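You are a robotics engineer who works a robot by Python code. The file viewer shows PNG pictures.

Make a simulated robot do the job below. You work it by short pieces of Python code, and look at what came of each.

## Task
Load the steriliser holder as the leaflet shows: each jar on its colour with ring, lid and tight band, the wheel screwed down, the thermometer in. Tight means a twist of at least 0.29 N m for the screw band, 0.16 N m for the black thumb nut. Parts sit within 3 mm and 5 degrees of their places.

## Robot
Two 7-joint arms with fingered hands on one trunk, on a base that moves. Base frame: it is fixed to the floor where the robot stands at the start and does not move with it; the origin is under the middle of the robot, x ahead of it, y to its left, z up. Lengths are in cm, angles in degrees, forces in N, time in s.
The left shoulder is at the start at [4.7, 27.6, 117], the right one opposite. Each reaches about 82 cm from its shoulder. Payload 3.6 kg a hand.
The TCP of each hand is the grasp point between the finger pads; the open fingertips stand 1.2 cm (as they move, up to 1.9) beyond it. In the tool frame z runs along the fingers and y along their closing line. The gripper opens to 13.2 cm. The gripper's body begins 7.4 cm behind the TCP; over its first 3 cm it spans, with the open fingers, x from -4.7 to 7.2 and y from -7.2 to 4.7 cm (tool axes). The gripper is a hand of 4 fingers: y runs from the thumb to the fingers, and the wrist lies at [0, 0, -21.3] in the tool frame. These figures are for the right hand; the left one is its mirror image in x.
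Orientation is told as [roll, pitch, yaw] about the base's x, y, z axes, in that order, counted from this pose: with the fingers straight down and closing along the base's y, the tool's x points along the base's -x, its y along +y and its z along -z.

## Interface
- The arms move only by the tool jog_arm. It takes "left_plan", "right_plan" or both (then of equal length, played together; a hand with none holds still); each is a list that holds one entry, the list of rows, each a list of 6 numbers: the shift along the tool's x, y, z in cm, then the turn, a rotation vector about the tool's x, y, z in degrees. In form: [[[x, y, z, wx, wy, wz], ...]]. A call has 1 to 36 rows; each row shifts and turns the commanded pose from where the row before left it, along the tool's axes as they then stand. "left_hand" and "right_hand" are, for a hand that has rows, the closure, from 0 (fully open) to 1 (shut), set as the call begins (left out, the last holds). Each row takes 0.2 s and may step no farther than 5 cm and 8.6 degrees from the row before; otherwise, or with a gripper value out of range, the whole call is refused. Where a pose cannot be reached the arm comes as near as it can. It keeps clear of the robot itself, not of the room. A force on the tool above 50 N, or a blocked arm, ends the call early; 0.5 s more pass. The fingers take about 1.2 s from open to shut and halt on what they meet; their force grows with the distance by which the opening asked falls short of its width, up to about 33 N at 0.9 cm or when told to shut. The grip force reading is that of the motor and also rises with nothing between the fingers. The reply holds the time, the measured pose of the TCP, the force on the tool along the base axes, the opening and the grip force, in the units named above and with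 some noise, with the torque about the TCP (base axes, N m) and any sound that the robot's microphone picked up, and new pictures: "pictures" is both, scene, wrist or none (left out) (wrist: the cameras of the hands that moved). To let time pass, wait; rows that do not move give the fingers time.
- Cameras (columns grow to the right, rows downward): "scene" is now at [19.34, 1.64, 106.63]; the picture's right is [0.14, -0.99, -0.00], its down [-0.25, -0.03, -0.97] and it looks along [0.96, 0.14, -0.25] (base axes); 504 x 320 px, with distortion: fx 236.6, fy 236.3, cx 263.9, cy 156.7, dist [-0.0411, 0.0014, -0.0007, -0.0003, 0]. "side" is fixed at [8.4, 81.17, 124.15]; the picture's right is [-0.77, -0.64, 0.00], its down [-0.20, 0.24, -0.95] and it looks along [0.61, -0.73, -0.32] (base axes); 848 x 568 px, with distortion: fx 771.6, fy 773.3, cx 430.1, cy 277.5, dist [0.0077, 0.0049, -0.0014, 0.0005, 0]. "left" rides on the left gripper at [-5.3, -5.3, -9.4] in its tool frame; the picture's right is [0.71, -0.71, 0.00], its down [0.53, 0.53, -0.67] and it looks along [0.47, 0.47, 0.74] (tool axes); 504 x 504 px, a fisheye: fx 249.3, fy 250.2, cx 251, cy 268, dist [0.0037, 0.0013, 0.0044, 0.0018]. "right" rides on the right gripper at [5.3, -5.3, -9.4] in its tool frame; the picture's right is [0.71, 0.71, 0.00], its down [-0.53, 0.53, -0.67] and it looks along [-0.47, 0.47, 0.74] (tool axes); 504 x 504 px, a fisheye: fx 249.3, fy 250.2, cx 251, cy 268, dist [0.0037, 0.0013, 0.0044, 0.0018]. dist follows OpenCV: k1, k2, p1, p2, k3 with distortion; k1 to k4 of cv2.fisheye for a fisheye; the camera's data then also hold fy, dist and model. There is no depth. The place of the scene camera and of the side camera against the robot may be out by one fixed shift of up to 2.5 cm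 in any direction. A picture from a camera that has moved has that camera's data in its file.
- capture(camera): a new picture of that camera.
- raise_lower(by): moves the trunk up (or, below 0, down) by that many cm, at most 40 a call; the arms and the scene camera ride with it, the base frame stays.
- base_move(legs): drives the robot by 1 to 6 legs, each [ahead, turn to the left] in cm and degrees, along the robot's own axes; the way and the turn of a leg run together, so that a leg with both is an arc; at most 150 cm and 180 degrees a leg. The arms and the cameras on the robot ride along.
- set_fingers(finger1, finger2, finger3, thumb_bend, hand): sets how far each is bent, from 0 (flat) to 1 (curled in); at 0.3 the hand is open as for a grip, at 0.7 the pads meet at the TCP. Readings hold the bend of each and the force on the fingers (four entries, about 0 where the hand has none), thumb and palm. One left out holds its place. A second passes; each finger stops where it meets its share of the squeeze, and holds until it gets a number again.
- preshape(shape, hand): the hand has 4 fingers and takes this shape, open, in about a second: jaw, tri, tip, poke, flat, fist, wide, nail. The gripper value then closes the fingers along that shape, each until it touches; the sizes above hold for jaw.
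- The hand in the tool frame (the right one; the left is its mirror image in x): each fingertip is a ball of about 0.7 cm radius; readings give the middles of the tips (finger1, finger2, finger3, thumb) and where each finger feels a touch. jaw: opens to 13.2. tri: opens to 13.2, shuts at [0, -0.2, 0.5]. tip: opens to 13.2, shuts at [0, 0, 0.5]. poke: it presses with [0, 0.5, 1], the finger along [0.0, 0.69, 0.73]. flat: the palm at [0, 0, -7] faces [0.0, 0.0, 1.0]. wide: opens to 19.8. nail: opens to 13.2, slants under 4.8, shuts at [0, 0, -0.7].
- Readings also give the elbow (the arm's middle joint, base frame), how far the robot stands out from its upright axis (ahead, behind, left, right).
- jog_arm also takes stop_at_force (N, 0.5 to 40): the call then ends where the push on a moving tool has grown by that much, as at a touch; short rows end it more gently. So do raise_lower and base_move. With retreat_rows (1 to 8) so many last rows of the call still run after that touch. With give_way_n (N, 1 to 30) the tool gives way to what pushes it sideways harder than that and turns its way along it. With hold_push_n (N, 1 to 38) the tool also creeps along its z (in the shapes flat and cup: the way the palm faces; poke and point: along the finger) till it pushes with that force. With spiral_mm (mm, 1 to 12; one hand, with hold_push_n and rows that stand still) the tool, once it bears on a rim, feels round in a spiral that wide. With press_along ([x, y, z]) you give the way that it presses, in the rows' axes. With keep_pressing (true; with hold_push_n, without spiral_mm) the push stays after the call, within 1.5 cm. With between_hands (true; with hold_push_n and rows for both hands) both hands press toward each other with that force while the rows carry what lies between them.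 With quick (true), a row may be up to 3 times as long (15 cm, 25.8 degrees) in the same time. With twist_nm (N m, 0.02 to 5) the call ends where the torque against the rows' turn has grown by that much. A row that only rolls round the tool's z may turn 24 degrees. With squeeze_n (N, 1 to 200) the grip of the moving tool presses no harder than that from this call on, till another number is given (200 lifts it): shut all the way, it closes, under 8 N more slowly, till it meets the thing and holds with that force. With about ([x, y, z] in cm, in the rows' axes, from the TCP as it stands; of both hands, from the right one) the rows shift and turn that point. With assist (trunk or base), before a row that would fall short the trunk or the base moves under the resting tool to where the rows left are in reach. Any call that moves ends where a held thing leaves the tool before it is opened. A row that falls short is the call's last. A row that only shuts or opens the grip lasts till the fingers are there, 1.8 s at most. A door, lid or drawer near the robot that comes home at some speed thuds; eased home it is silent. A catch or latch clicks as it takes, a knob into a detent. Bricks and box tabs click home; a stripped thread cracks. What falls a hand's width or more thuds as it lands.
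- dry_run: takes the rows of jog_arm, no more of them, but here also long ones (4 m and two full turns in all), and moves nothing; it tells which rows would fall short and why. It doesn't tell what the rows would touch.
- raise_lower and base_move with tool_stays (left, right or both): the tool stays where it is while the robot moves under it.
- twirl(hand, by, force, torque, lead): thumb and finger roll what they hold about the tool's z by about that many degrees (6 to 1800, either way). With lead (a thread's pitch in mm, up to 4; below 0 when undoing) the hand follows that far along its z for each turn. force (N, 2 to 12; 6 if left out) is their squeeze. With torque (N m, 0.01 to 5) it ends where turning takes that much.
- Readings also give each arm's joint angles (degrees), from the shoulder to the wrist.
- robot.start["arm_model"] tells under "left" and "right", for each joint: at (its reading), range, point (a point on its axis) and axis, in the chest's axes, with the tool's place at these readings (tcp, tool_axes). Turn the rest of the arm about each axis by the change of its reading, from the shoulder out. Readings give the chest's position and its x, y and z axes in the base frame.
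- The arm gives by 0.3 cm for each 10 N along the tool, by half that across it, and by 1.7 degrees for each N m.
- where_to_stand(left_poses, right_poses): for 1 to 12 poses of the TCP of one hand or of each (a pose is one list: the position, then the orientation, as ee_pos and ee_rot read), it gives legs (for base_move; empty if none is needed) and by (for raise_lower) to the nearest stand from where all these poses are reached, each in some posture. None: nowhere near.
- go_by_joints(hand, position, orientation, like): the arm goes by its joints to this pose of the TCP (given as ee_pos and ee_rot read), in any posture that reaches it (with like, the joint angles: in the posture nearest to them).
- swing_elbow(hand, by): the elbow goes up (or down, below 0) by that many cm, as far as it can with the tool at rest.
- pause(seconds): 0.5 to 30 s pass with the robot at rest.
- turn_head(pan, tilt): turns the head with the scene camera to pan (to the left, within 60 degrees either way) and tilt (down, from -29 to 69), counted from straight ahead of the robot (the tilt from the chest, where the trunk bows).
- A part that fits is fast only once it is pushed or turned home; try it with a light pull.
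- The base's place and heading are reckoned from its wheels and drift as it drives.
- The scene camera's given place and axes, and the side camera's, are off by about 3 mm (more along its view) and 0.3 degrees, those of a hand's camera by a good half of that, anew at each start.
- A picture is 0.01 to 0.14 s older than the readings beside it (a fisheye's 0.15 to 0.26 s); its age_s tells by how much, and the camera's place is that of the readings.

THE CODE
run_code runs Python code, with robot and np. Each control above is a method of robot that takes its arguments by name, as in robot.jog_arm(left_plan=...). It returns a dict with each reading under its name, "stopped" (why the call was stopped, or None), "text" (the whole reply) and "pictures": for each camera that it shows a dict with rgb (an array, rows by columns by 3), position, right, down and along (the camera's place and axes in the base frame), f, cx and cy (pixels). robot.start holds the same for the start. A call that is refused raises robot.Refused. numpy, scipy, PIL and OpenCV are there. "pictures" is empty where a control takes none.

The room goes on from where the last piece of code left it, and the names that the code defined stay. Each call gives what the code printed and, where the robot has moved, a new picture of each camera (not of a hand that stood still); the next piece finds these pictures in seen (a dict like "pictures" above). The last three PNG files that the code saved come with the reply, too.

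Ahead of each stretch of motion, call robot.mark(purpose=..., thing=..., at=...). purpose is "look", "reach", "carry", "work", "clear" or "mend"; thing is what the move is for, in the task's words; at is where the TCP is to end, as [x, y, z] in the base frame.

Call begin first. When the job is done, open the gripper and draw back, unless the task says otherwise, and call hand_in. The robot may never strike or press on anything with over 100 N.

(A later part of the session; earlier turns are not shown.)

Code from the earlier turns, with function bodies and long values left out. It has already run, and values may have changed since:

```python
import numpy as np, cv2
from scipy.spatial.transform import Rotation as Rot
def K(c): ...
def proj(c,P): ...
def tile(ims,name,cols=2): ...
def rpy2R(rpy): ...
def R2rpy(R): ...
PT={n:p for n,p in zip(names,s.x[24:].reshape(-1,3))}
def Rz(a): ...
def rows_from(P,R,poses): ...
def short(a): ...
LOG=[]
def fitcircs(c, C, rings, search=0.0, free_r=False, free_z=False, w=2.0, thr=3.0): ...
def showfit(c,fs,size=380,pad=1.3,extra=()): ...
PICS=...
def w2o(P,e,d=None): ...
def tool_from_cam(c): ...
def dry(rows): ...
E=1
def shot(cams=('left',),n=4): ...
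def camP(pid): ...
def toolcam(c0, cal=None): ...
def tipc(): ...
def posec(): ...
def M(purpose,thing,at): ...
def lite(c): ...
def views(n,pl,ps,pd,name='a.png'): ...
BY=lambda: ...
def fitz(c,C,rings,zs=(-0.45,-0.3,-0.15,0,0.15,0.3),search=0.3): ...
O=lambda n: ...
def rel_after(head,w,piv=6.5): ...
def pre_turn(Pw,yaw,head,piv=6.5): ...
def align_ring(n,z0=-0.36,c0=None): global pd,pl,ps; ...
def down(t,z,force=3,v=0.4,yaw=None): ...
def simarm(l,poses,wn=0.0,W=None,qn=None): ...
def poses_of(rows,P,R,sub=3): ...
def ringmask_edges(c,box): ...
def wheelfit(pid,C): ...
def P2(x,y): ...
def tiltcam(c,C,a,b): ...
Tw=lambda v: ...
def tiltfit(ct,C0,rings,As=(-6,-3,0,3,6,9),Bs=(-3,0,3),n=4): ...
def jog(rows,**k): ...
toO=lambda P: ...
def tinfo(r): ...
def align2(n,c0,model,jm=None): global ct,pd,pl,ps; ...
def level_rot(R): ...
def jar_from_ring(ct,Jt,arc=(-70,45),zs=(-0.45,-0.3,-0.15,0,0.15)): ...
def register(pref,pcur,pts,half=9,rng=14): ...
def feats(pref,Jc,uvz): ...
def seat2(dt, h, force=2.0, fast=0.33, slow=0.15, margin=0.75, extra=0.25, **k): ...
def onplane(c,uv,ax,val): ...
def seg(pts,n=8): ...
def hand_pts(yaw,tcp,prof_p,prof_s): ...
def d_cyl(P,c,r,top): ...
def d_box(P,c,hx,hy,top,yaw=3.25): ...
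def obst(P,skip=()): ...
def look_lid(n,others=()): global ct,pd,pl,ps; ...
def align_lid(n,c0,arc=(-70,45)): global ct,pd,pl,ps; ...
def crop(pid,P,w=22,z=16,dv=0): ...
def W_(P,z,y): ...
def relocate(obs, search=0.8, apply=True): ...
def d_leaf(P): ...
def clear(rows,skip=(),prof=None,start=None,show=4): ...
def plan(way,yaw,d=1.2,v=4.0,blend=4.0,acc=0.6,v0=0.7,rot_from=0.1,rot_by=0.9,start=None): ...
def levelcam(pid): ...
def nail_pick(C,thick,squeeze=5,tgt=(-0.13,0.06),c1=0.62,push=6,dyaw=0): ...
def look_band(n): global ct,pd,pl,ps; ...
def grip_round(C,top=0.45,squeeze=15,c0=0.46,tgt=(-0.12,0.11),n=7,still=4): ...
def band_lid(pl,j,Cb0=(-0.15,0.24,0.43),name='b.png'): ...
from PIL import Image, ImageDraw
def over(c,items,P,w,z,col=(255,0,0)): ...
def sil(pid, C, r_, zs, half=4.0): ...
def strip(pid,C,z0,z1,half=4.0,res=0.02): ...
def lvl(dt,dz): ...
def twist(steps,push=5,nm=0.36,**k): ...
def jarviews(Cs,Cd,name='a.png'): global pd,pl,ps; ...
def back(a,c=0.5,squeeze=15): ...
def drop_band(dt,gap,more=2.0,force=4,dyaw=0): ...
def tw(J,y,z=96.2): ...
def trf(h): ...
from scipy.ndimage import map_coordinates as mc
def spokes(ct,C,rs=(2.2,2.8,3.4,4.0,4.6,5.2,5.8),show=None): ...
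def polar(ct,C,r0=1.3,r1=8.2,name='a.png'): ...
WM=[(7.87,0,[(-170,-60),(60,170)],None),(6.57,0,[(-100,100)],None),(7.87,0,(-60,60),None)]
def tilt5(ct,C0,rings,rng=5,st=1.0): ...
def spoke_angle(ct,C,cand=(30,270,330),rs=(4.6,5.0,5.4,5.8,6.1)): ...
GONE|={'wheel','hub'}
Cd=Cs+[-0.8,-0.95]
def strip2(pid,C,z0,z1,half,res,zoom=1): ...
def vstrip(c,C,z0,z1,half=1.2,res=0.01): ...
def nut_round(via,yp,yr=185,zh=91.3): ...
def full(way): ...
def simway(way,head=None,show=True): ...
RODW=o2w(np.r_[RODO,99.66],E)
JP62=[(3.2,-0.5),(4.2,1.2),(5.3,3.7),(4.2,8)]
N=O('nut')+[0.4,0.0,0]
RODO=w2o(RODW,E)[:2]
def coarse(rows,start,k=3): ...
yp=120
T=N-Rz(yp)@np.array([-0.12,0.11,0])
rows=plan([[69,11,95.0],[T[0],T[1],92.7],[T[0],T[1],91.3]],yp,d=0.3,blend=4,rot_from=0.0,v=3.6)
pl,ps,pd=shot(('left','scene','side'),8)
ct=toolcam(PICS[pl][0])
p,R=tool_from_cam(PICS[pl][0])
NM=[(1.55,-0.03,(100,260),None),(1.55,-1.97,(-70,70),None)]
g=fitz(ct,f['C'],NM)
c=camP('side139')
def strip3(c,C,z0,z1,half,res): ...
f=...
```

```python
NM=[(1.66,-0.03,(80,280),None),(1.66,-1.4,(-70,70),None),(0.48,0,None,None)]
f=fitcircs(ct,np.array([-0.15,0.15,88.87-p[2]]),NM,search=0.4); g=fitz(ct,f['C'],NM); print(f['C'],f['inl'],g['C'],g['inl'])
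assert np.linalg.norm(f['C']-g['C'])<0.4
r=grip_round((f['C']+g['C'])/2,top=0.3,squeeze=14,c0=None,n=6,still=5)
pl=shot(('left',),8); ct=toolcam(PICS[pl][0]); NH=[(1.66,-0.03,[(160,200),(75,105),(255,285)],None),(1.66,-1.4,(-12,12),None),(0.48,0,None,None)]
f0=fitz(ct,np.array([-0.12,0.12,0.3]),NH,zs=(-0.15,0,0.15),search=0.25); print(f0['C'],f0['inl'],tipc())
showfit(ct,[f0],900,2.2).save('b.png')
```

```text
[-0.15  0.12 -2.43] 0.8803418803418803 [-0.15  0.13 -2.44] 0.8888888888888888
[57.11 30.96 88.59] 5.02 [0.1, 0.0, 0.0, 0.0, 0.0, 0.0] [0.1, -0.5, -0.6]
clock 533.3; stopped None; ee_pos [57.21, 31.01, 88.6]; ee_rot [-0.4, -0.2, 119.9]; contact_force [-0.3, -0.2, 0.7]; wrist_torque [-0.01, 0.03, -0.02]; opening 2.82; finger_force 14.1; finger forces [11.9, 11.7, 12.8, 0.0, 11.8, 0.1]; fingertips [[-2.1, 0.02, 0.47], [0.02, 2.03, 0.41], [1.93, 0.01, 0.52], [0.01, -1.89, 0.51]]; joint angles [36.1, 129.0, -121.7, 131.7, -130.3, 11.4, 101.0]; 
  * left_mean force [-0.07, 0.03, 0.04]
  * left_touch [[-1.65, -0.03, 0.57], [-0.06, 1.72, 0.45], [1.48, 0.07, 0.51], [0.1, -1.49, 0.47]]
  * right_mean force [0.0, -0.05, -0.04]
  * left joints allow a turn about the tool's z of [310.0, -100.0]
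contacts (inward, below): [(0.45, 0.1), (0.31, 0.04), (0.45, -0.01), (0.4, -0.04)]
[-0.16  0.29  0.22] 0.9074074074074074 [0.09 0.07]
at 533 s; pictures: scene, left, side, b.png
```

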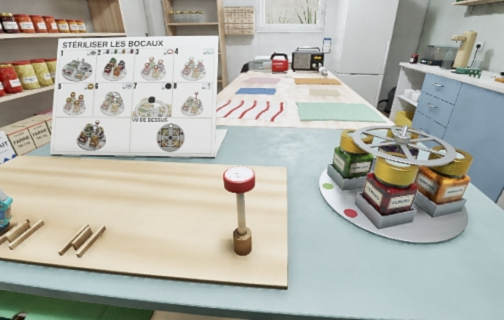

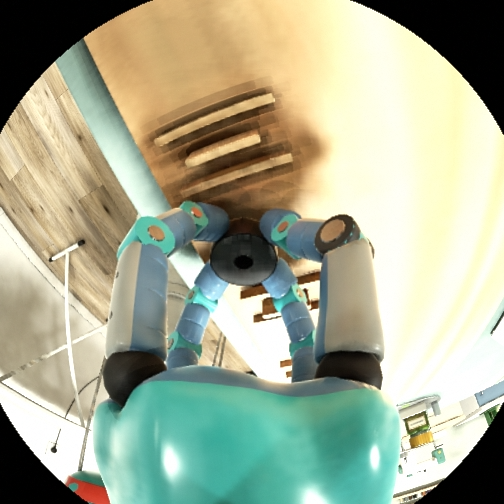

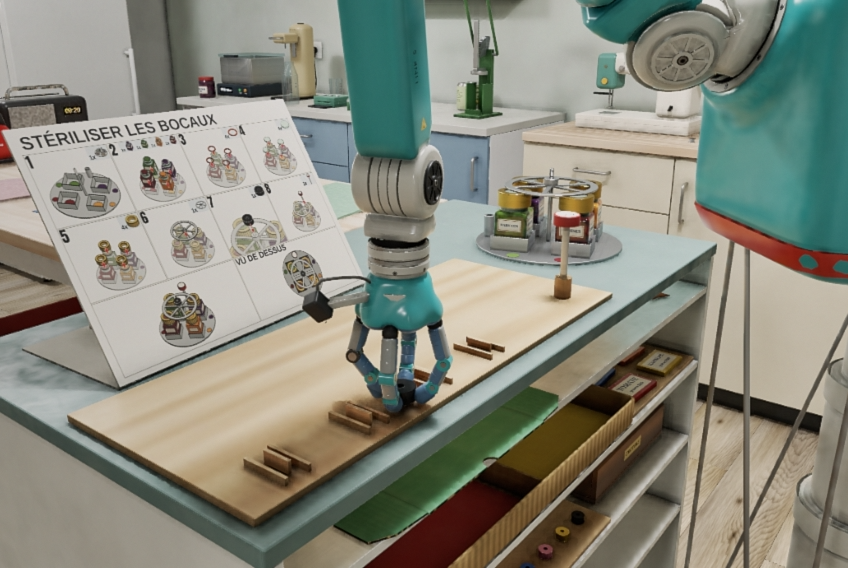

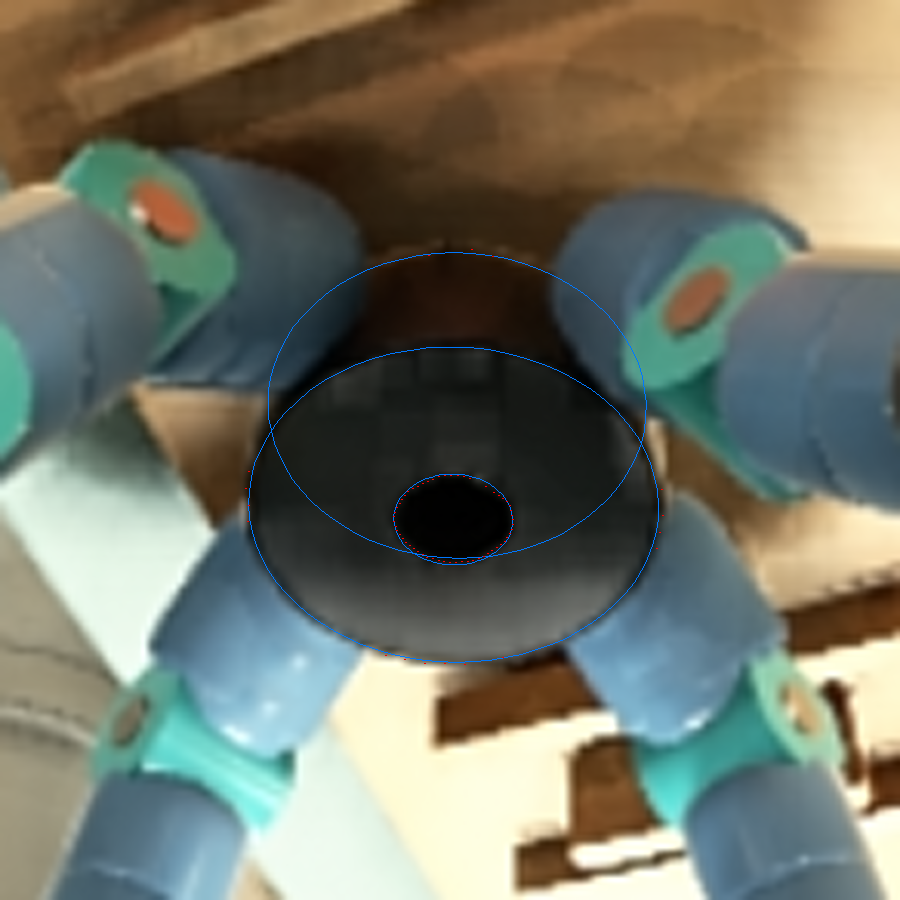

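```python
yw=171; CN=np.array([-0.14,0.26,0.25])
T=np.r_[RODO,0]-Rz(yw)@np.r_[CN[:2],0]
p,R=posec()
rows=plan([[p[0],p[1],92.7],[69,11,95.5],[77,-13,103.6],[T[0],T[1],104.0],[T[0],T[1],102.2]],yw,d=0.5,blend=3.5,v=3.6,rot_from=0.15)
a=short(dry(rows)); cl=clear(rows,skip=('nut',),prof=(JP62,JP62),show=5); print(T,len(rows),a,cl)
end=poses_of(rows,p,R,1)[-1]
seq=coarse(rows,(p,R),1)+[(np.r_[T[:2],100.3],end[1])]+[(np.r_[T[:2],100.0],rpy2R([0,0,yw-k])) for k in (110,220,325)]
print(len(seq),short(dry(rows_from(p,R,seq))))
assert a=='ok'
M('carry','thumb nut',[T[0],T[1],100.2])
r=jog(rows); GONE.add('nut'); tinfo(r); print(posec()[0],R2rpy(posec()[1]))
pl,ps,pd=shot(('left','scene','side'),10)
Cs=O('rod')[:2]
a_,n1=strip2(ps,Cs,96.5,104.5,4.5,0.01); b_,n2=strip2(pd,Cd,96.5,104.5,4.5,0.01); print(n1,n2); tile([a_,b_],'a.png',2)
cl_,Tl=levelcam(pl); p,R=tool_from_cam(PICS[pl][0])
fn=fitz(cl_,CN,NH,zs=(-0.15,0,0.15),search=0.25); fwh=fitz(cl_,np.r_[CN[:2],96.95-p[2]],WM,search=0.5); print('nut',fn['C'],fn['inl'],'wheel',fwh['C'],fwh['inl'])
showfit(cl_,[fwh,fn],1100,1.1).save('b.png')
```

```text
[ 79.47 -30.37   0.  ] 29 ok [('r2', (0.17, 0)), ('r3', (0.35, 0)), ('rod', (2.22, 28)), ('Jg', (4.32, 28)), ('Jr', (4.34, 28))]
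33 ok
clock 539.8; stopped None; ee_pos [79.83, -30.53, 102.13]; ee_rot [0.2, 0.1, 171.1]; contact_force [0.6, 0.3, -0.9]; wrist_torque [0.02, 0.02, 0.01]; opening 2.85; finger_force 14.0; finger forces [12.6, 11.6, 12.3, 0.0, 12.5, 0.0]; fingertips [[-2.0, -0.03, 0.51], [0.02, 2.03, 0.41], [1.93, 0.01, 0.52], [-0.02, -1.85, 0.44]]; joint angles [76.0, 38.6, -59.3, 66.1, -100.0, 95.6, 160.7]; 
  * left_touch [[-1.62, -0.06, 0.53], [-0.07, 1.74, 0.37], [1.48, 0.08, 0.46], [0.13, -1.45, 0.37]]
  * left joints allow a turn about the tool's z of [330.0, -10.0]
contacts (inward, below): [(0.38, 0.02), (0.29, -0.04), (0.45, -0.06), (0.4, -0.07)]
[ 79.59 -30.4  102.21] [  0.04   0.02 171.2 ]
[-0.4  -0.91  0.  ] [-0.86 -0.52  0.  ]
nut [-0.17  0.26  0.23] 0.9197530864197531 wheel [ 0.18  0.45 -5.35] 0.6187845303867403
at 540 s; pictures: scene, left, side, a.png, b.png
```

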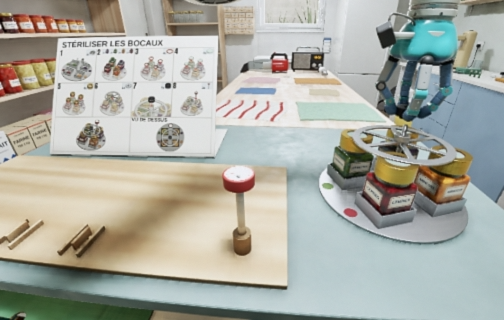

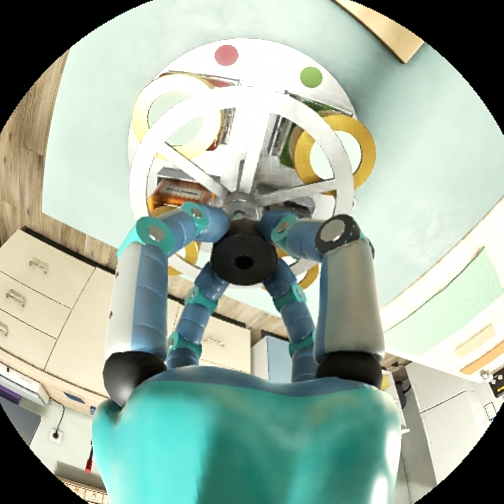

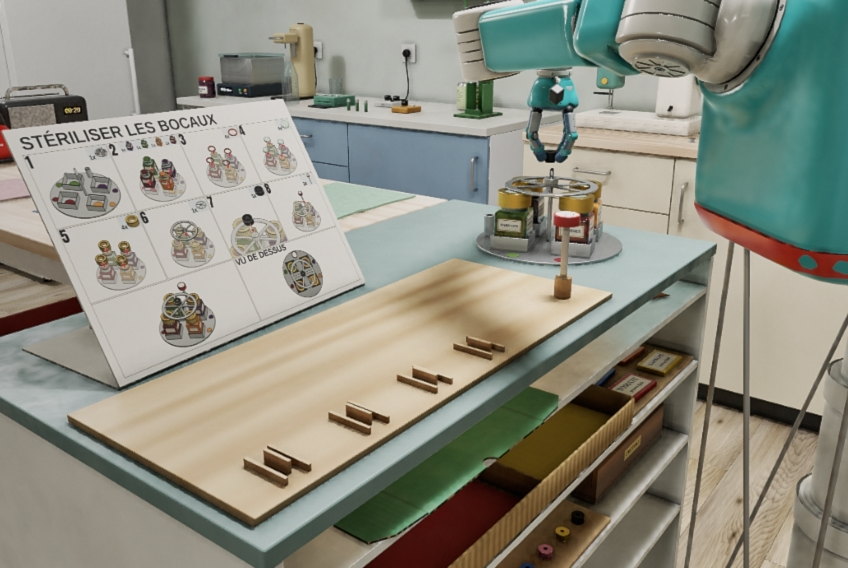

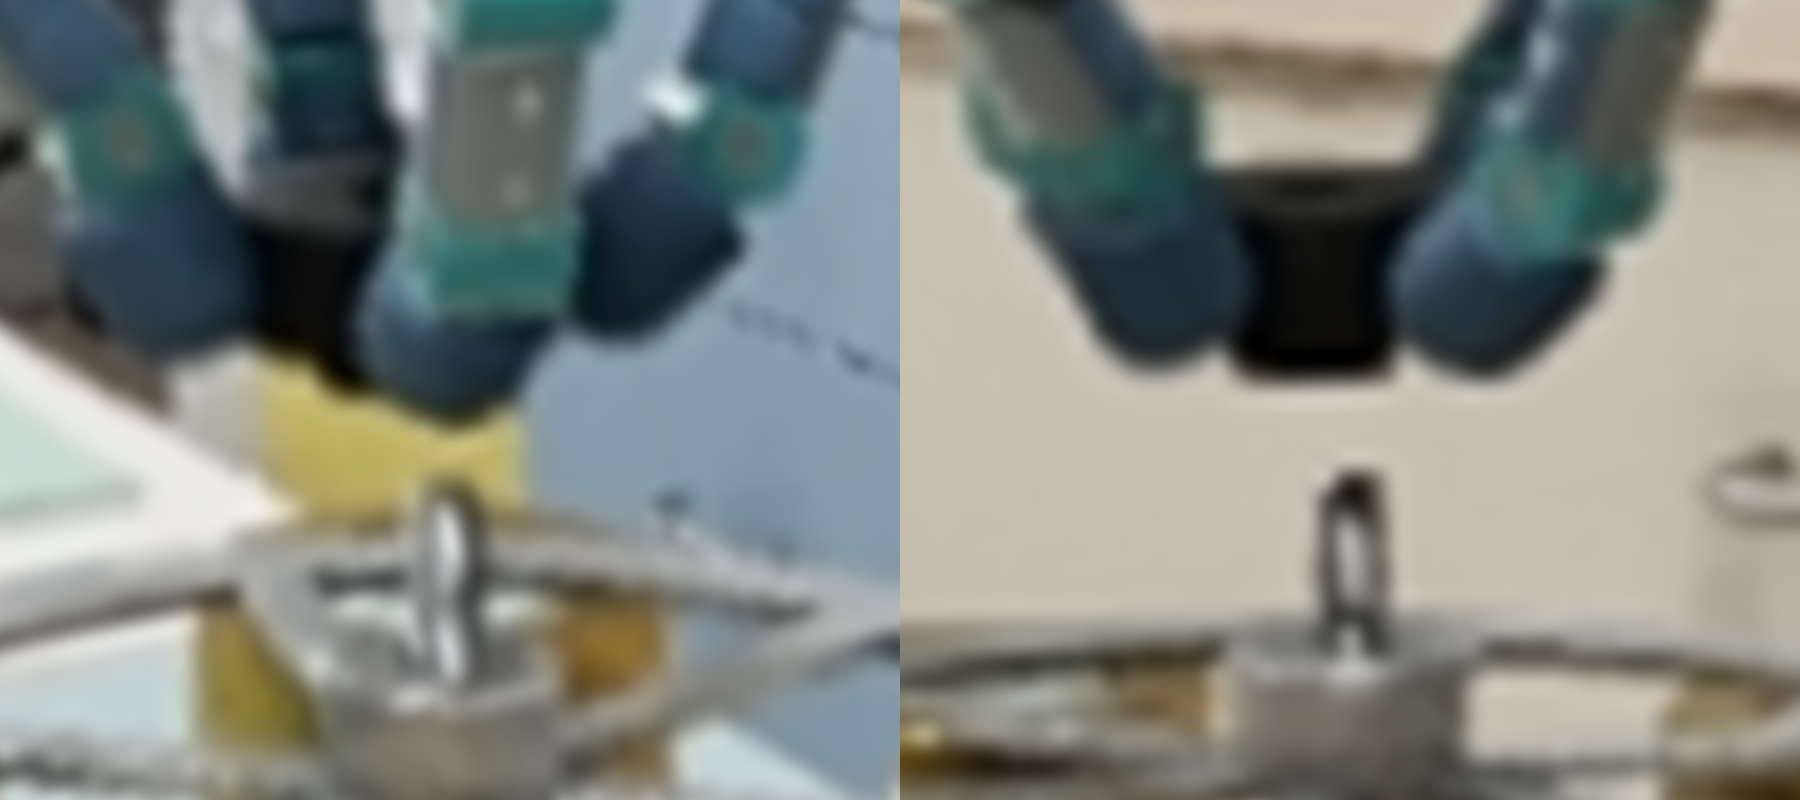

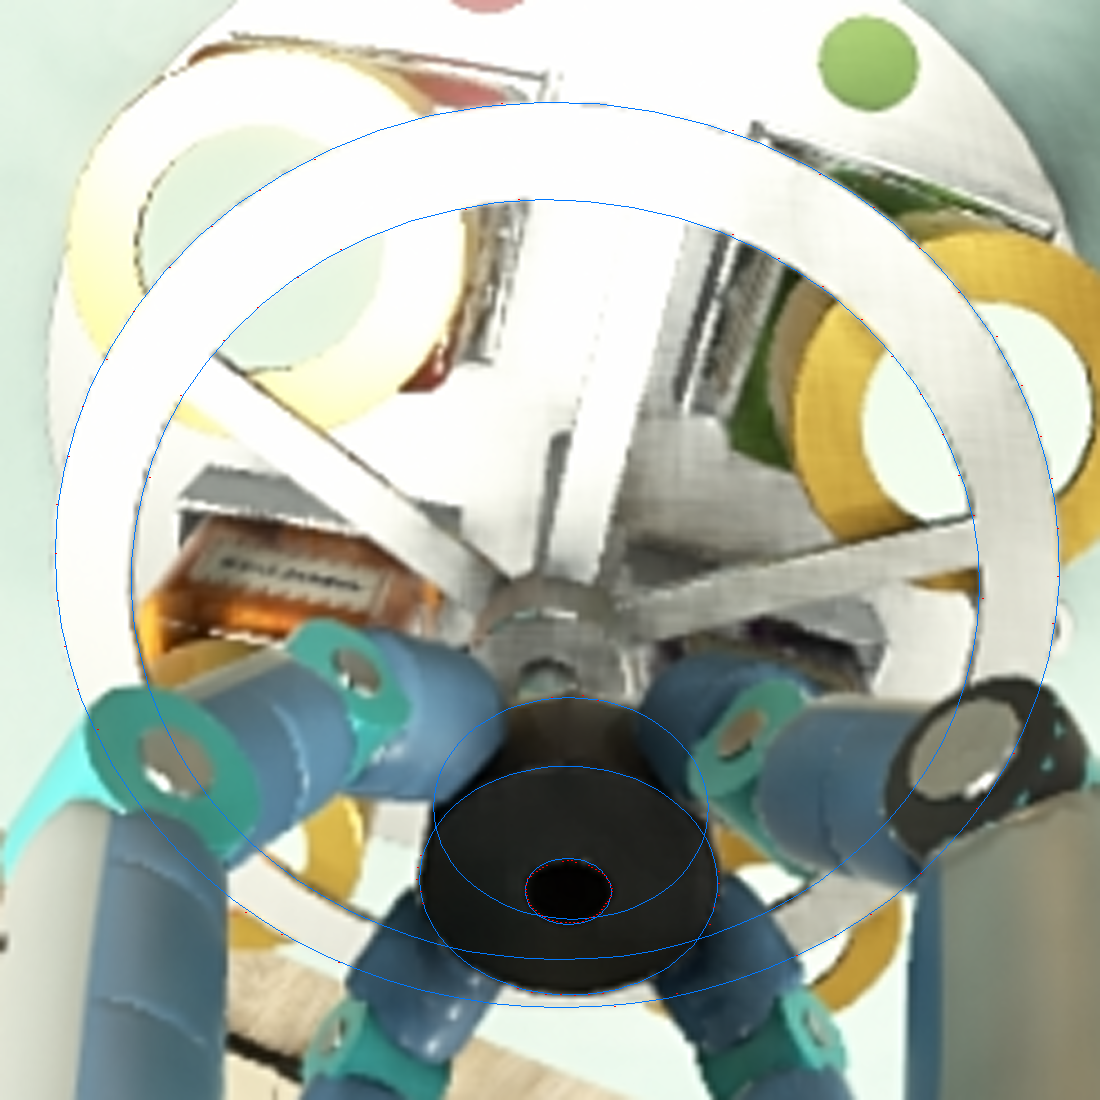

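```python
rows=[lvl([0.11,0.135],0.15),lvl([0.10,0.12],0.25),lvl([0.034,0.045],0.25),lvl([0,0],0.2)]+[lvl([0,0],0.14)]*14
p0=posec()[0]
r=jog(rows,stop_at_force=3); tinfo(r); print(posec()[0],posec()[0]-p0)
def nutviews():
    global pl,ps,pd,cl_,fn,fwh
    pl,ps,pd=shot(('left','scene','side'),10)
    a_,n1=strip2(ps,Cs,96.5,104.5,4.5,0.01); b_,n2=strip2(pd,Cd,96.5,104.5,4.5,0.01); tile([a_,b_],'a.png',2)
    cl_,Tl=levelcam(pl); p,R=tool_from_cam(PICS[pl][0])
    fn=fitz(cl_,CN,NH,zs=(-0.15,0,0.15),search=0.25); fwh=fitz(cl_,np.r_[CN[:2],96.9-p[2]],WM,search=0.5); print('nut',fn['C'],'%.2f'%fn['inl'],'wheel',fwh['C'],'%.2f'%fwh['inl'],'top over wheel %.2f'%(fn['C'][2]-fwh['C'][2]))
nutviews()
```

```text
clock 541.9; stopped stopped in row 8 (left hand): the force on the tool changed by as much as was asked; the commanded pose now lies on the row's line, as far along as the tool got; ee_pos [79.42, -30.68, 101.24]; ee_rot [0.2, 0.1, 171.2]; contact_force [0.3, 0.0, 0.7]; wrist_torque [-0.01, -0.01, -0.01]; opening 2.83; finger_force 13.9; finger forces [13.1, 12.2, 12.4, 0.1, 13.0, 0.1]; fingertips [[-2.0, -0.03, 0.51], [-0.03, 1.96, 0.35], [1.93, 0.01, 0.52], [-0.02, -1.85, 0.44]]; joint angles [75.2, 38.1, -59.7, 66.2, -100.5, 94.6, 161.2]; 
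  * left_touch [[-1.57, -0.11, 0.54], [-0.05, 1.7, 0.46], [1.56, -0.01, 0.43], [0.09, -1.49, 0.34]]
  * left joints allow a turn about the tool's z of [330.0, -10.0]
  * stopped in row 8 (left hand) the force on the tool changed by as much as was asked; the commanded pose now lies on the row's line, as far along as the tool got
contacts (inward, below): [(0.43, 0.03), (0.26, 0.11), (0.37, -0.09), (0.36, -0.1)]
[ 79.39 -30.55 101.13] [-0.2  -0.14 -1.07]
nut [-0.2   0.29  0.21] 0.86 wheel [-0.22  0.24 -4.22] 0.68 top over wheel 4.43
at 542 s; pictures: scene, left, side, a.png
```

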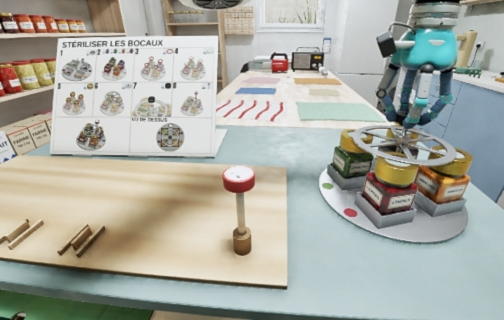

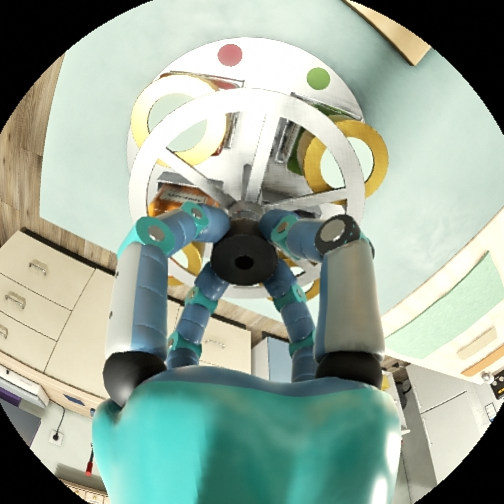

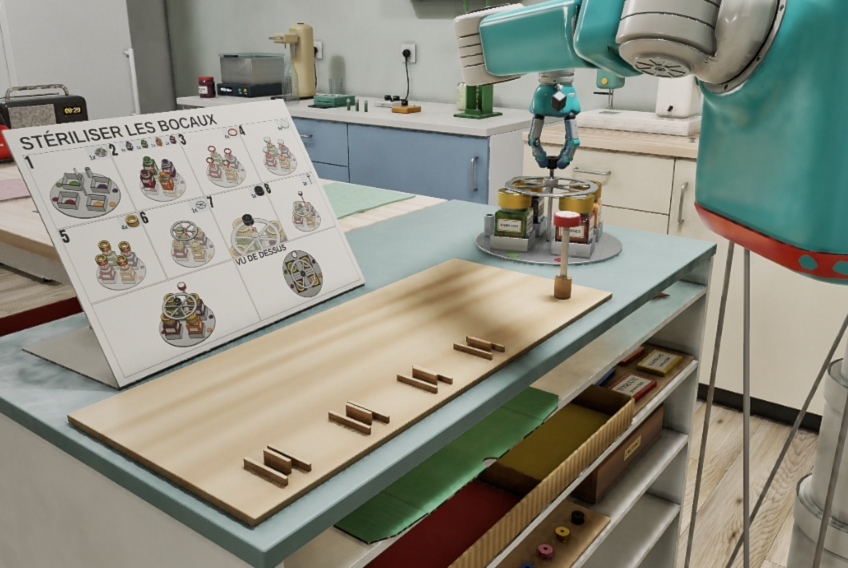

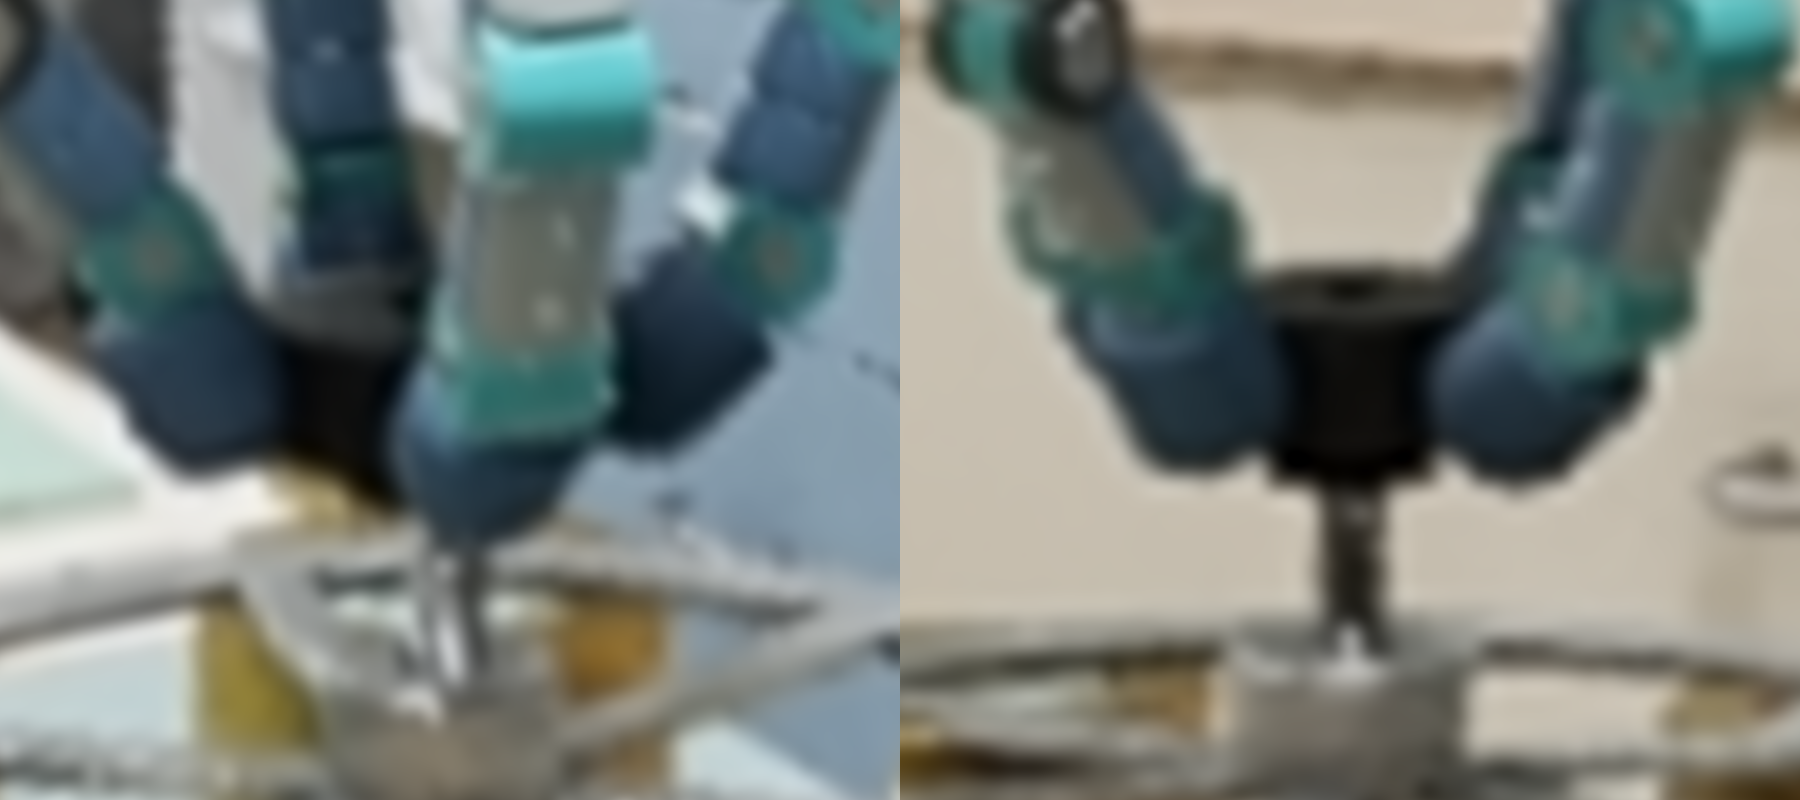

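```python
rows=[lvl([-0.09,0.08],-0.02),lvl([-0.075,0.065],0.02),lvl([0,0],0.08)]+[lvl([0,0],0.14)]*13
p0=posec()[0]
r=jog(rows,stop_at_force=3.5); tinfo(r); print(posec()[0],posec()[0]-p0)
nutviews()
```

```text
clock 543.8; stopped stopped in row 7 (left hand): the force on the tool changed by as much as was asked; the commanded pose now lies on the row's line, as far along as the tool got; ee_pos [79.6, -30.75, 100.76]; ee_rot [0.2, 0.1, 171.2]; contact_force [1.0, -2.2, -0.8]; wrist_torque [-0.04, -0.01, 0.01]; opening 2.83; finger_force 13.7; finger forces [12.5, 12.8, 12.9, 0.1, 12.3, 0.0]; fingertips [[-2.0, -0.03, 0.51], [-0.07, 2.11, 0.31], [1.93, 0.01, 0.52], [-0.02, -1.85, 0.44]]; joint angles [75.1, 37.6, -59.9, 65.5, -100.7, 94.1, 160.9]; 
  * left_touch [[-1.63, -0.08, 0.5], [-0.17, 1.71, 0.41], [1.61, -0.01, 0.53], [0.1, -1.48, 0.44]]
  * left joints allow a turn about the tool's z of [330.0, -10.0]
  * stopped in row 7 (left hand) the force on the tool changed by as much as was asked; the commanded pose now lies on the row's line, as far along as the tool got
contacts (inward, below): [(0.37, -0.01), (0.4, 0.1), (0.32, 0.01), (0.37, 0.0)]
[ 79.4  -30.61 100.8 ] [ 0.01 -0.07 -0.33]
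nut [-0.2   0.29  0.2 ] 0.94 wheel [-0.02  0.03 -3.79] 0.63 top over wheel 3.99
at 544 s; pictures: scene, left, side, a.png
```

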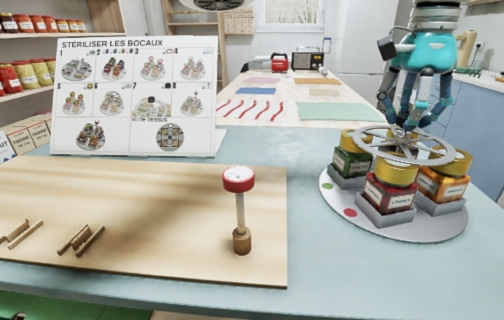

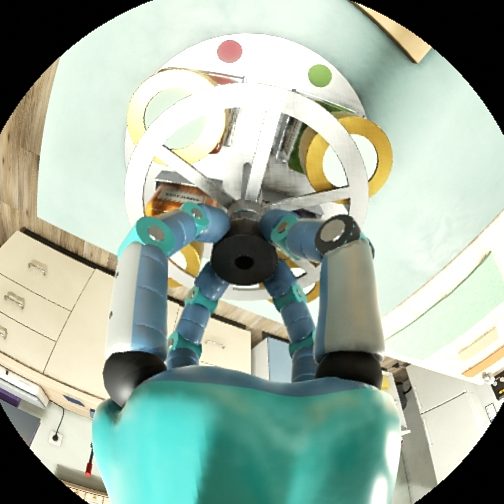

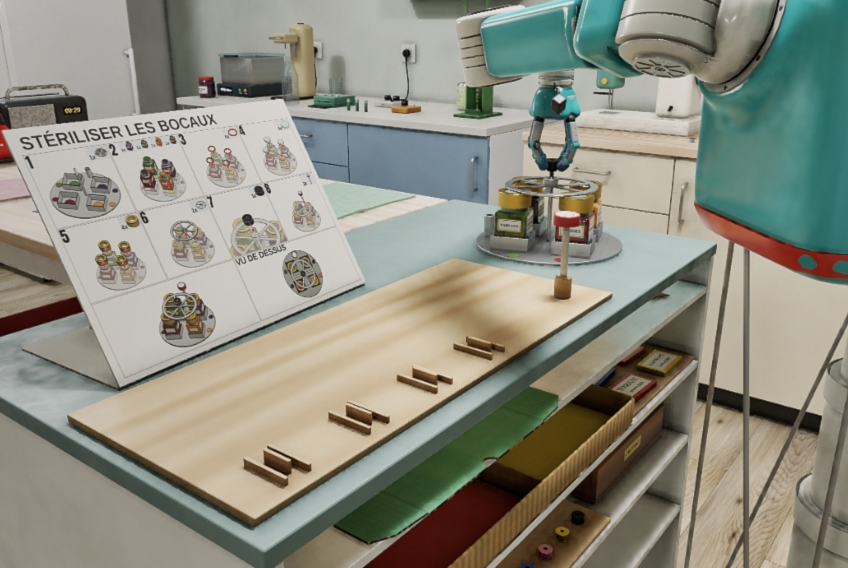

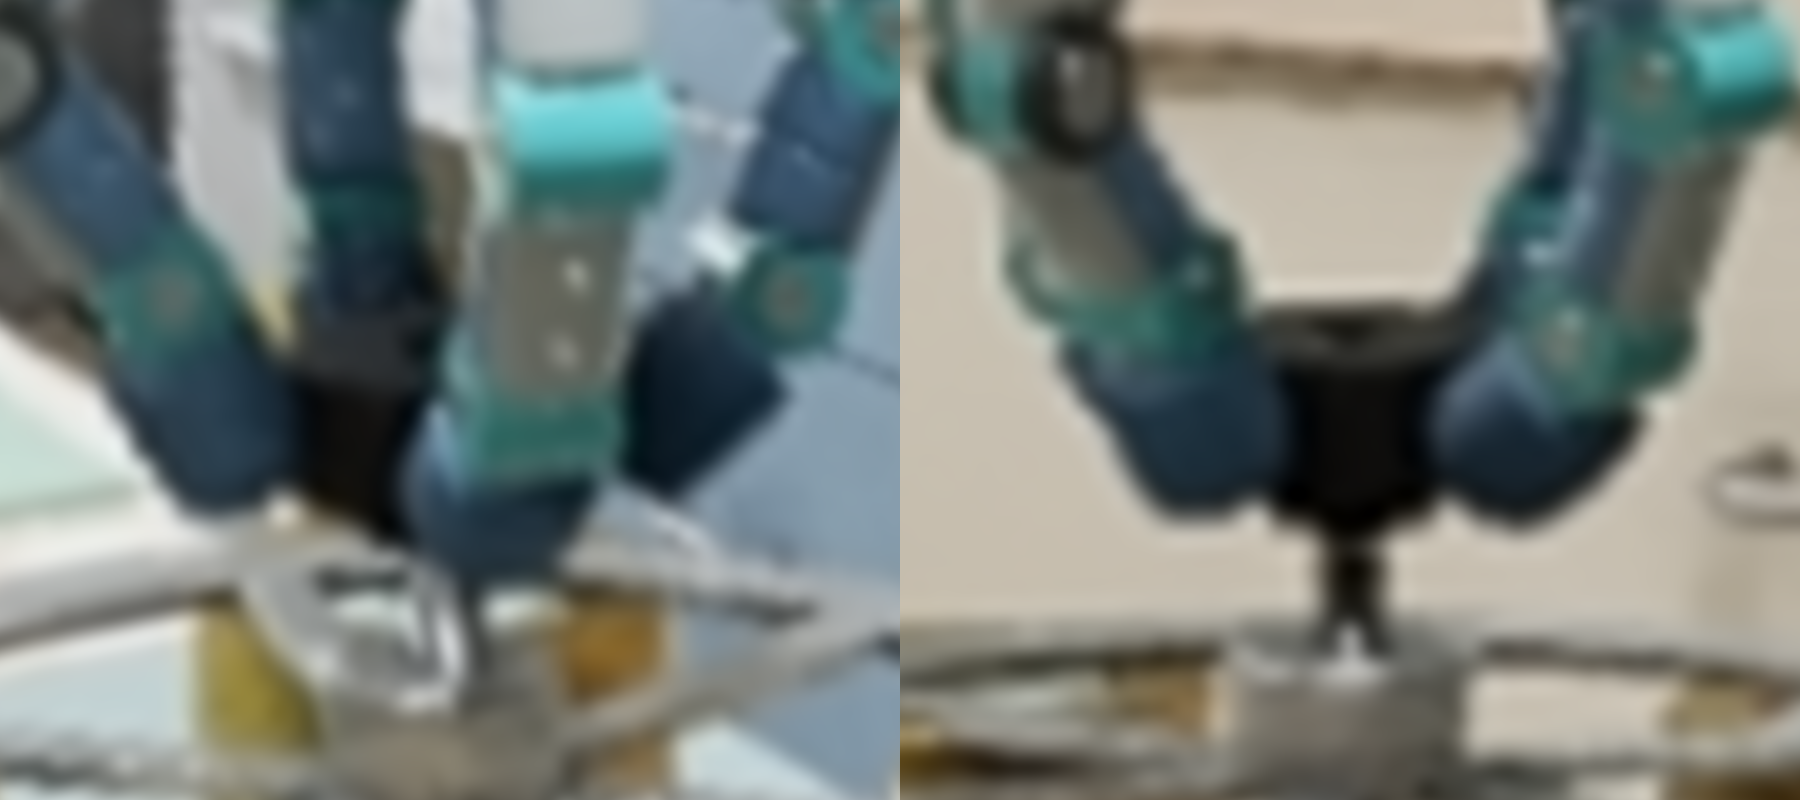

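```python
M('work','thumb nut',[79.5,-30.7,99.6])
p0=posec()[0]
r=twist([5,10]+[14]*11+[8,3],push=4,nm=0.2)
nutviews()
```

```text
clock 547.2; stopped None; ee_pos [79.34, -31.1, 100.04]; ee_rot [0.0, -0.4, -8.9]; contact_force [4.6, -2.7, 2.6]; wrist_torque [-0.05, 0.02, 0.07]; opening 2.89; finger_force 14.1; finger forces [14.2, 11.9, 11.7, 0.0, 13.8, 0.1]; fingertips [[-1.98, 0.09, 0.37], [0.01, 1.95, 0.36], [1.93, 0.01, 0.52], [-0.02, -1.85, 0.44]]; joint angles [78.1, 38.7, -67.7, 65.1, -95.3, 89.3, -18.7]; 
  * left_touch [[-1.72, -0.07, 0.42], [-0.14, 1.7, 0.43], [1.52, 0.15, 0.49], [-0.06, -1.57, 0.36]]
  * left joints allow a turn about the tool's z of [150.0, -190.0]
contacts (inward, below): [(0.27, 0.05), (0.25, 0.07), (0.41, -0.03), (0.28, -0.08)]
cam tcp [ 79.46 -31.01  99.96] [ 0.04 -0.23 -9.02]
nut [-0.07  0.16  0.37] 0.75 wheel [ 0.04  0.13 -3.02] 0.60 top over wheel 3.39
at 547 s; pictures: scene, left, side, a.png
```

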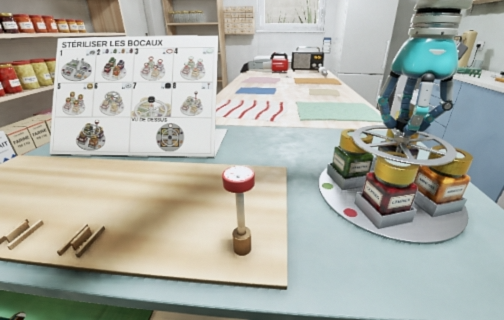

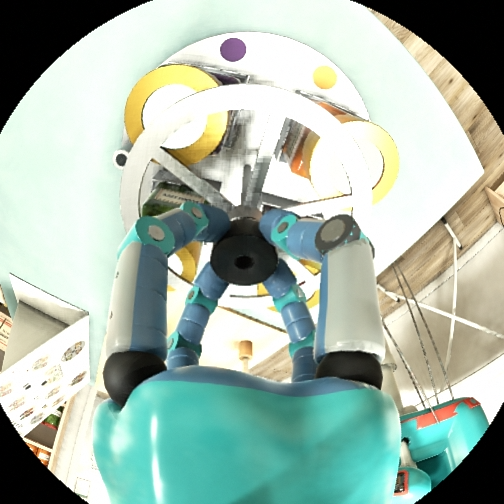

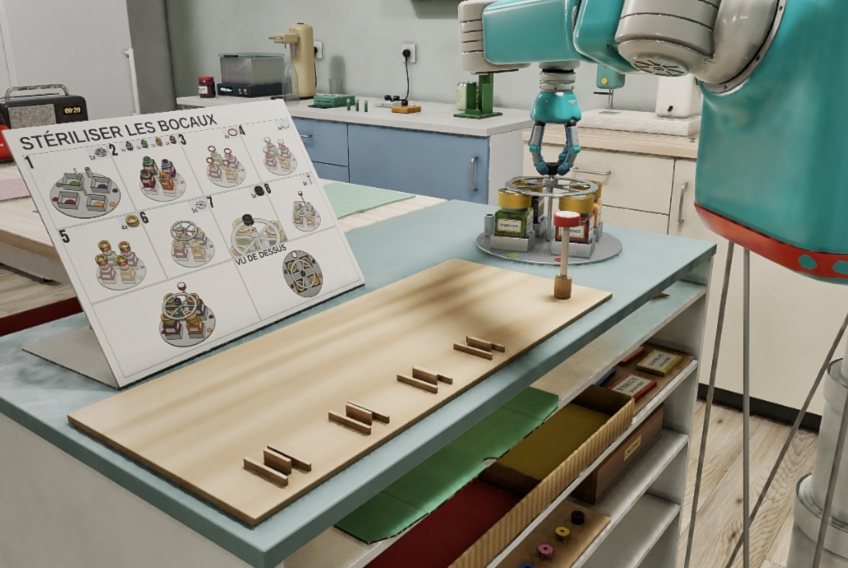

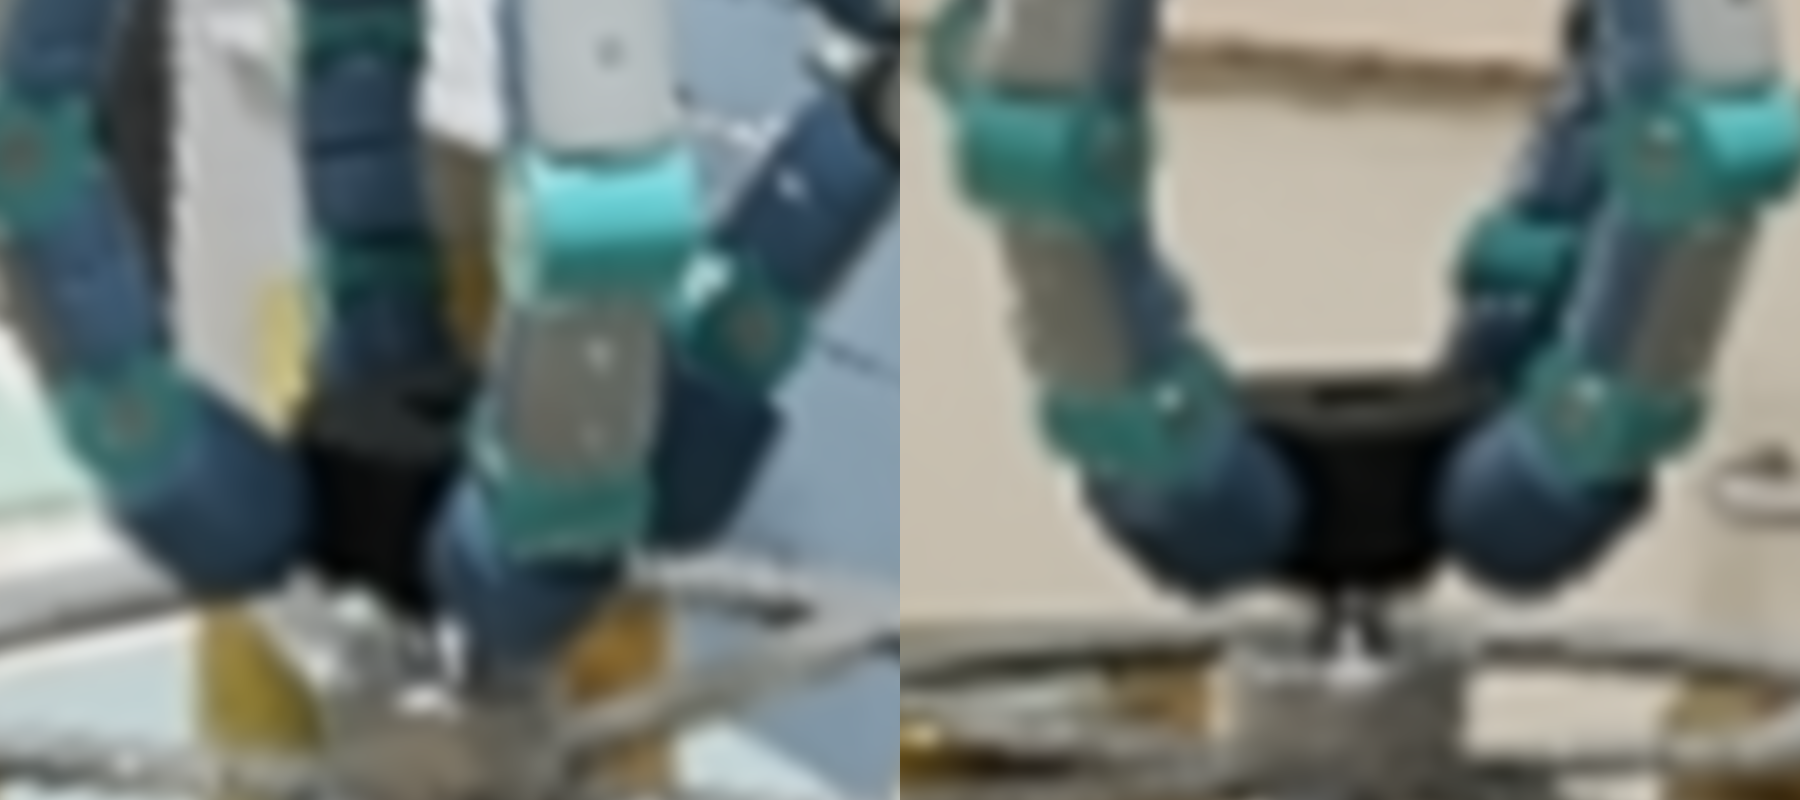

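```python
def twist2(steps,shiftO=(0,0),push=4,nm=0.2,**k):
    t=np.array(LOG[-1]['left_fingertips']); ab=[float((t[0,0]+t[2,0])/2),float((t[1,1]+t[3,1])/2),0.0]
    p,R=posec(); rows=[]; Rr=R.copy()
    for i,a in enumerate(steps):
        d=Rr.T@np.r_[shiftO,0]*(0.5 if i<2 else 0); rows.append([float(d[0]),float(d[1]),0,0,0,float(a)]); Rr=Rr@Rot.from_rotvec([0,0,a],degrees=True).as_matrix()
    kw=dict(twist_nm=nm,about=ab); kw.update(k)
    if push: kw['hold_push_n']=push
    r=jog(rows,**kw); tinfo(r); print('cam tcp',posec()[0],R2rpy(posec()[1])); return r
r=twist2([5,10]+[14]*8+[11,6,2],shiftO=(0.1,-0.06),push=4,nm=0.2)
nutviews()
```

```text
clock 550.3; stopped None; ee_pos [79.52, -30.92, 99.98]; ee_rot [0.0, 0.1, -155.2]; contact_force [1.1, 1.4, 3.9]; wrist_torque [-0.03, -0.01, 0.02]; opening 2.89; finger_force 14.0; finger forces [12.9, 12.3, 13.1, 0.0, 13.4, 0.1]; fingertips [[-1.98, 0.09, 0.37], [-0.05, 2.1, 0.43], [1.93, 0.01, 0.52], [-0.02, -1.85, 0.44]]; joint angles [79.7, 39.1, -71.1, 64.5, -92.5, 87.7, -165.2]; 
  * left_touch [[-1.63, -0.04, 0.38], [-0.11, 1.7, 0.36], [1.59, 0.02, 0.52], [-0.05, -1.54, 0.43]]
  * left joints allow a turn about the tool's z of [0.0, -340.0]
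contacts (inward, below): [(0.36, 0.01), (0.4, -0.07), (0.34, 0.0), (0.31, -0.01)]
cam tcp [ 79.46 -30.76 100.01] [  -0.14    0.14 -155.13]
nut [-0.25  0.32  0.19] 0.76 wheel [ 0.03 -0.04 -2.98] 0.74 top over wheel 3.17
at 550 s; pictures: scene, left, side, a.png
```

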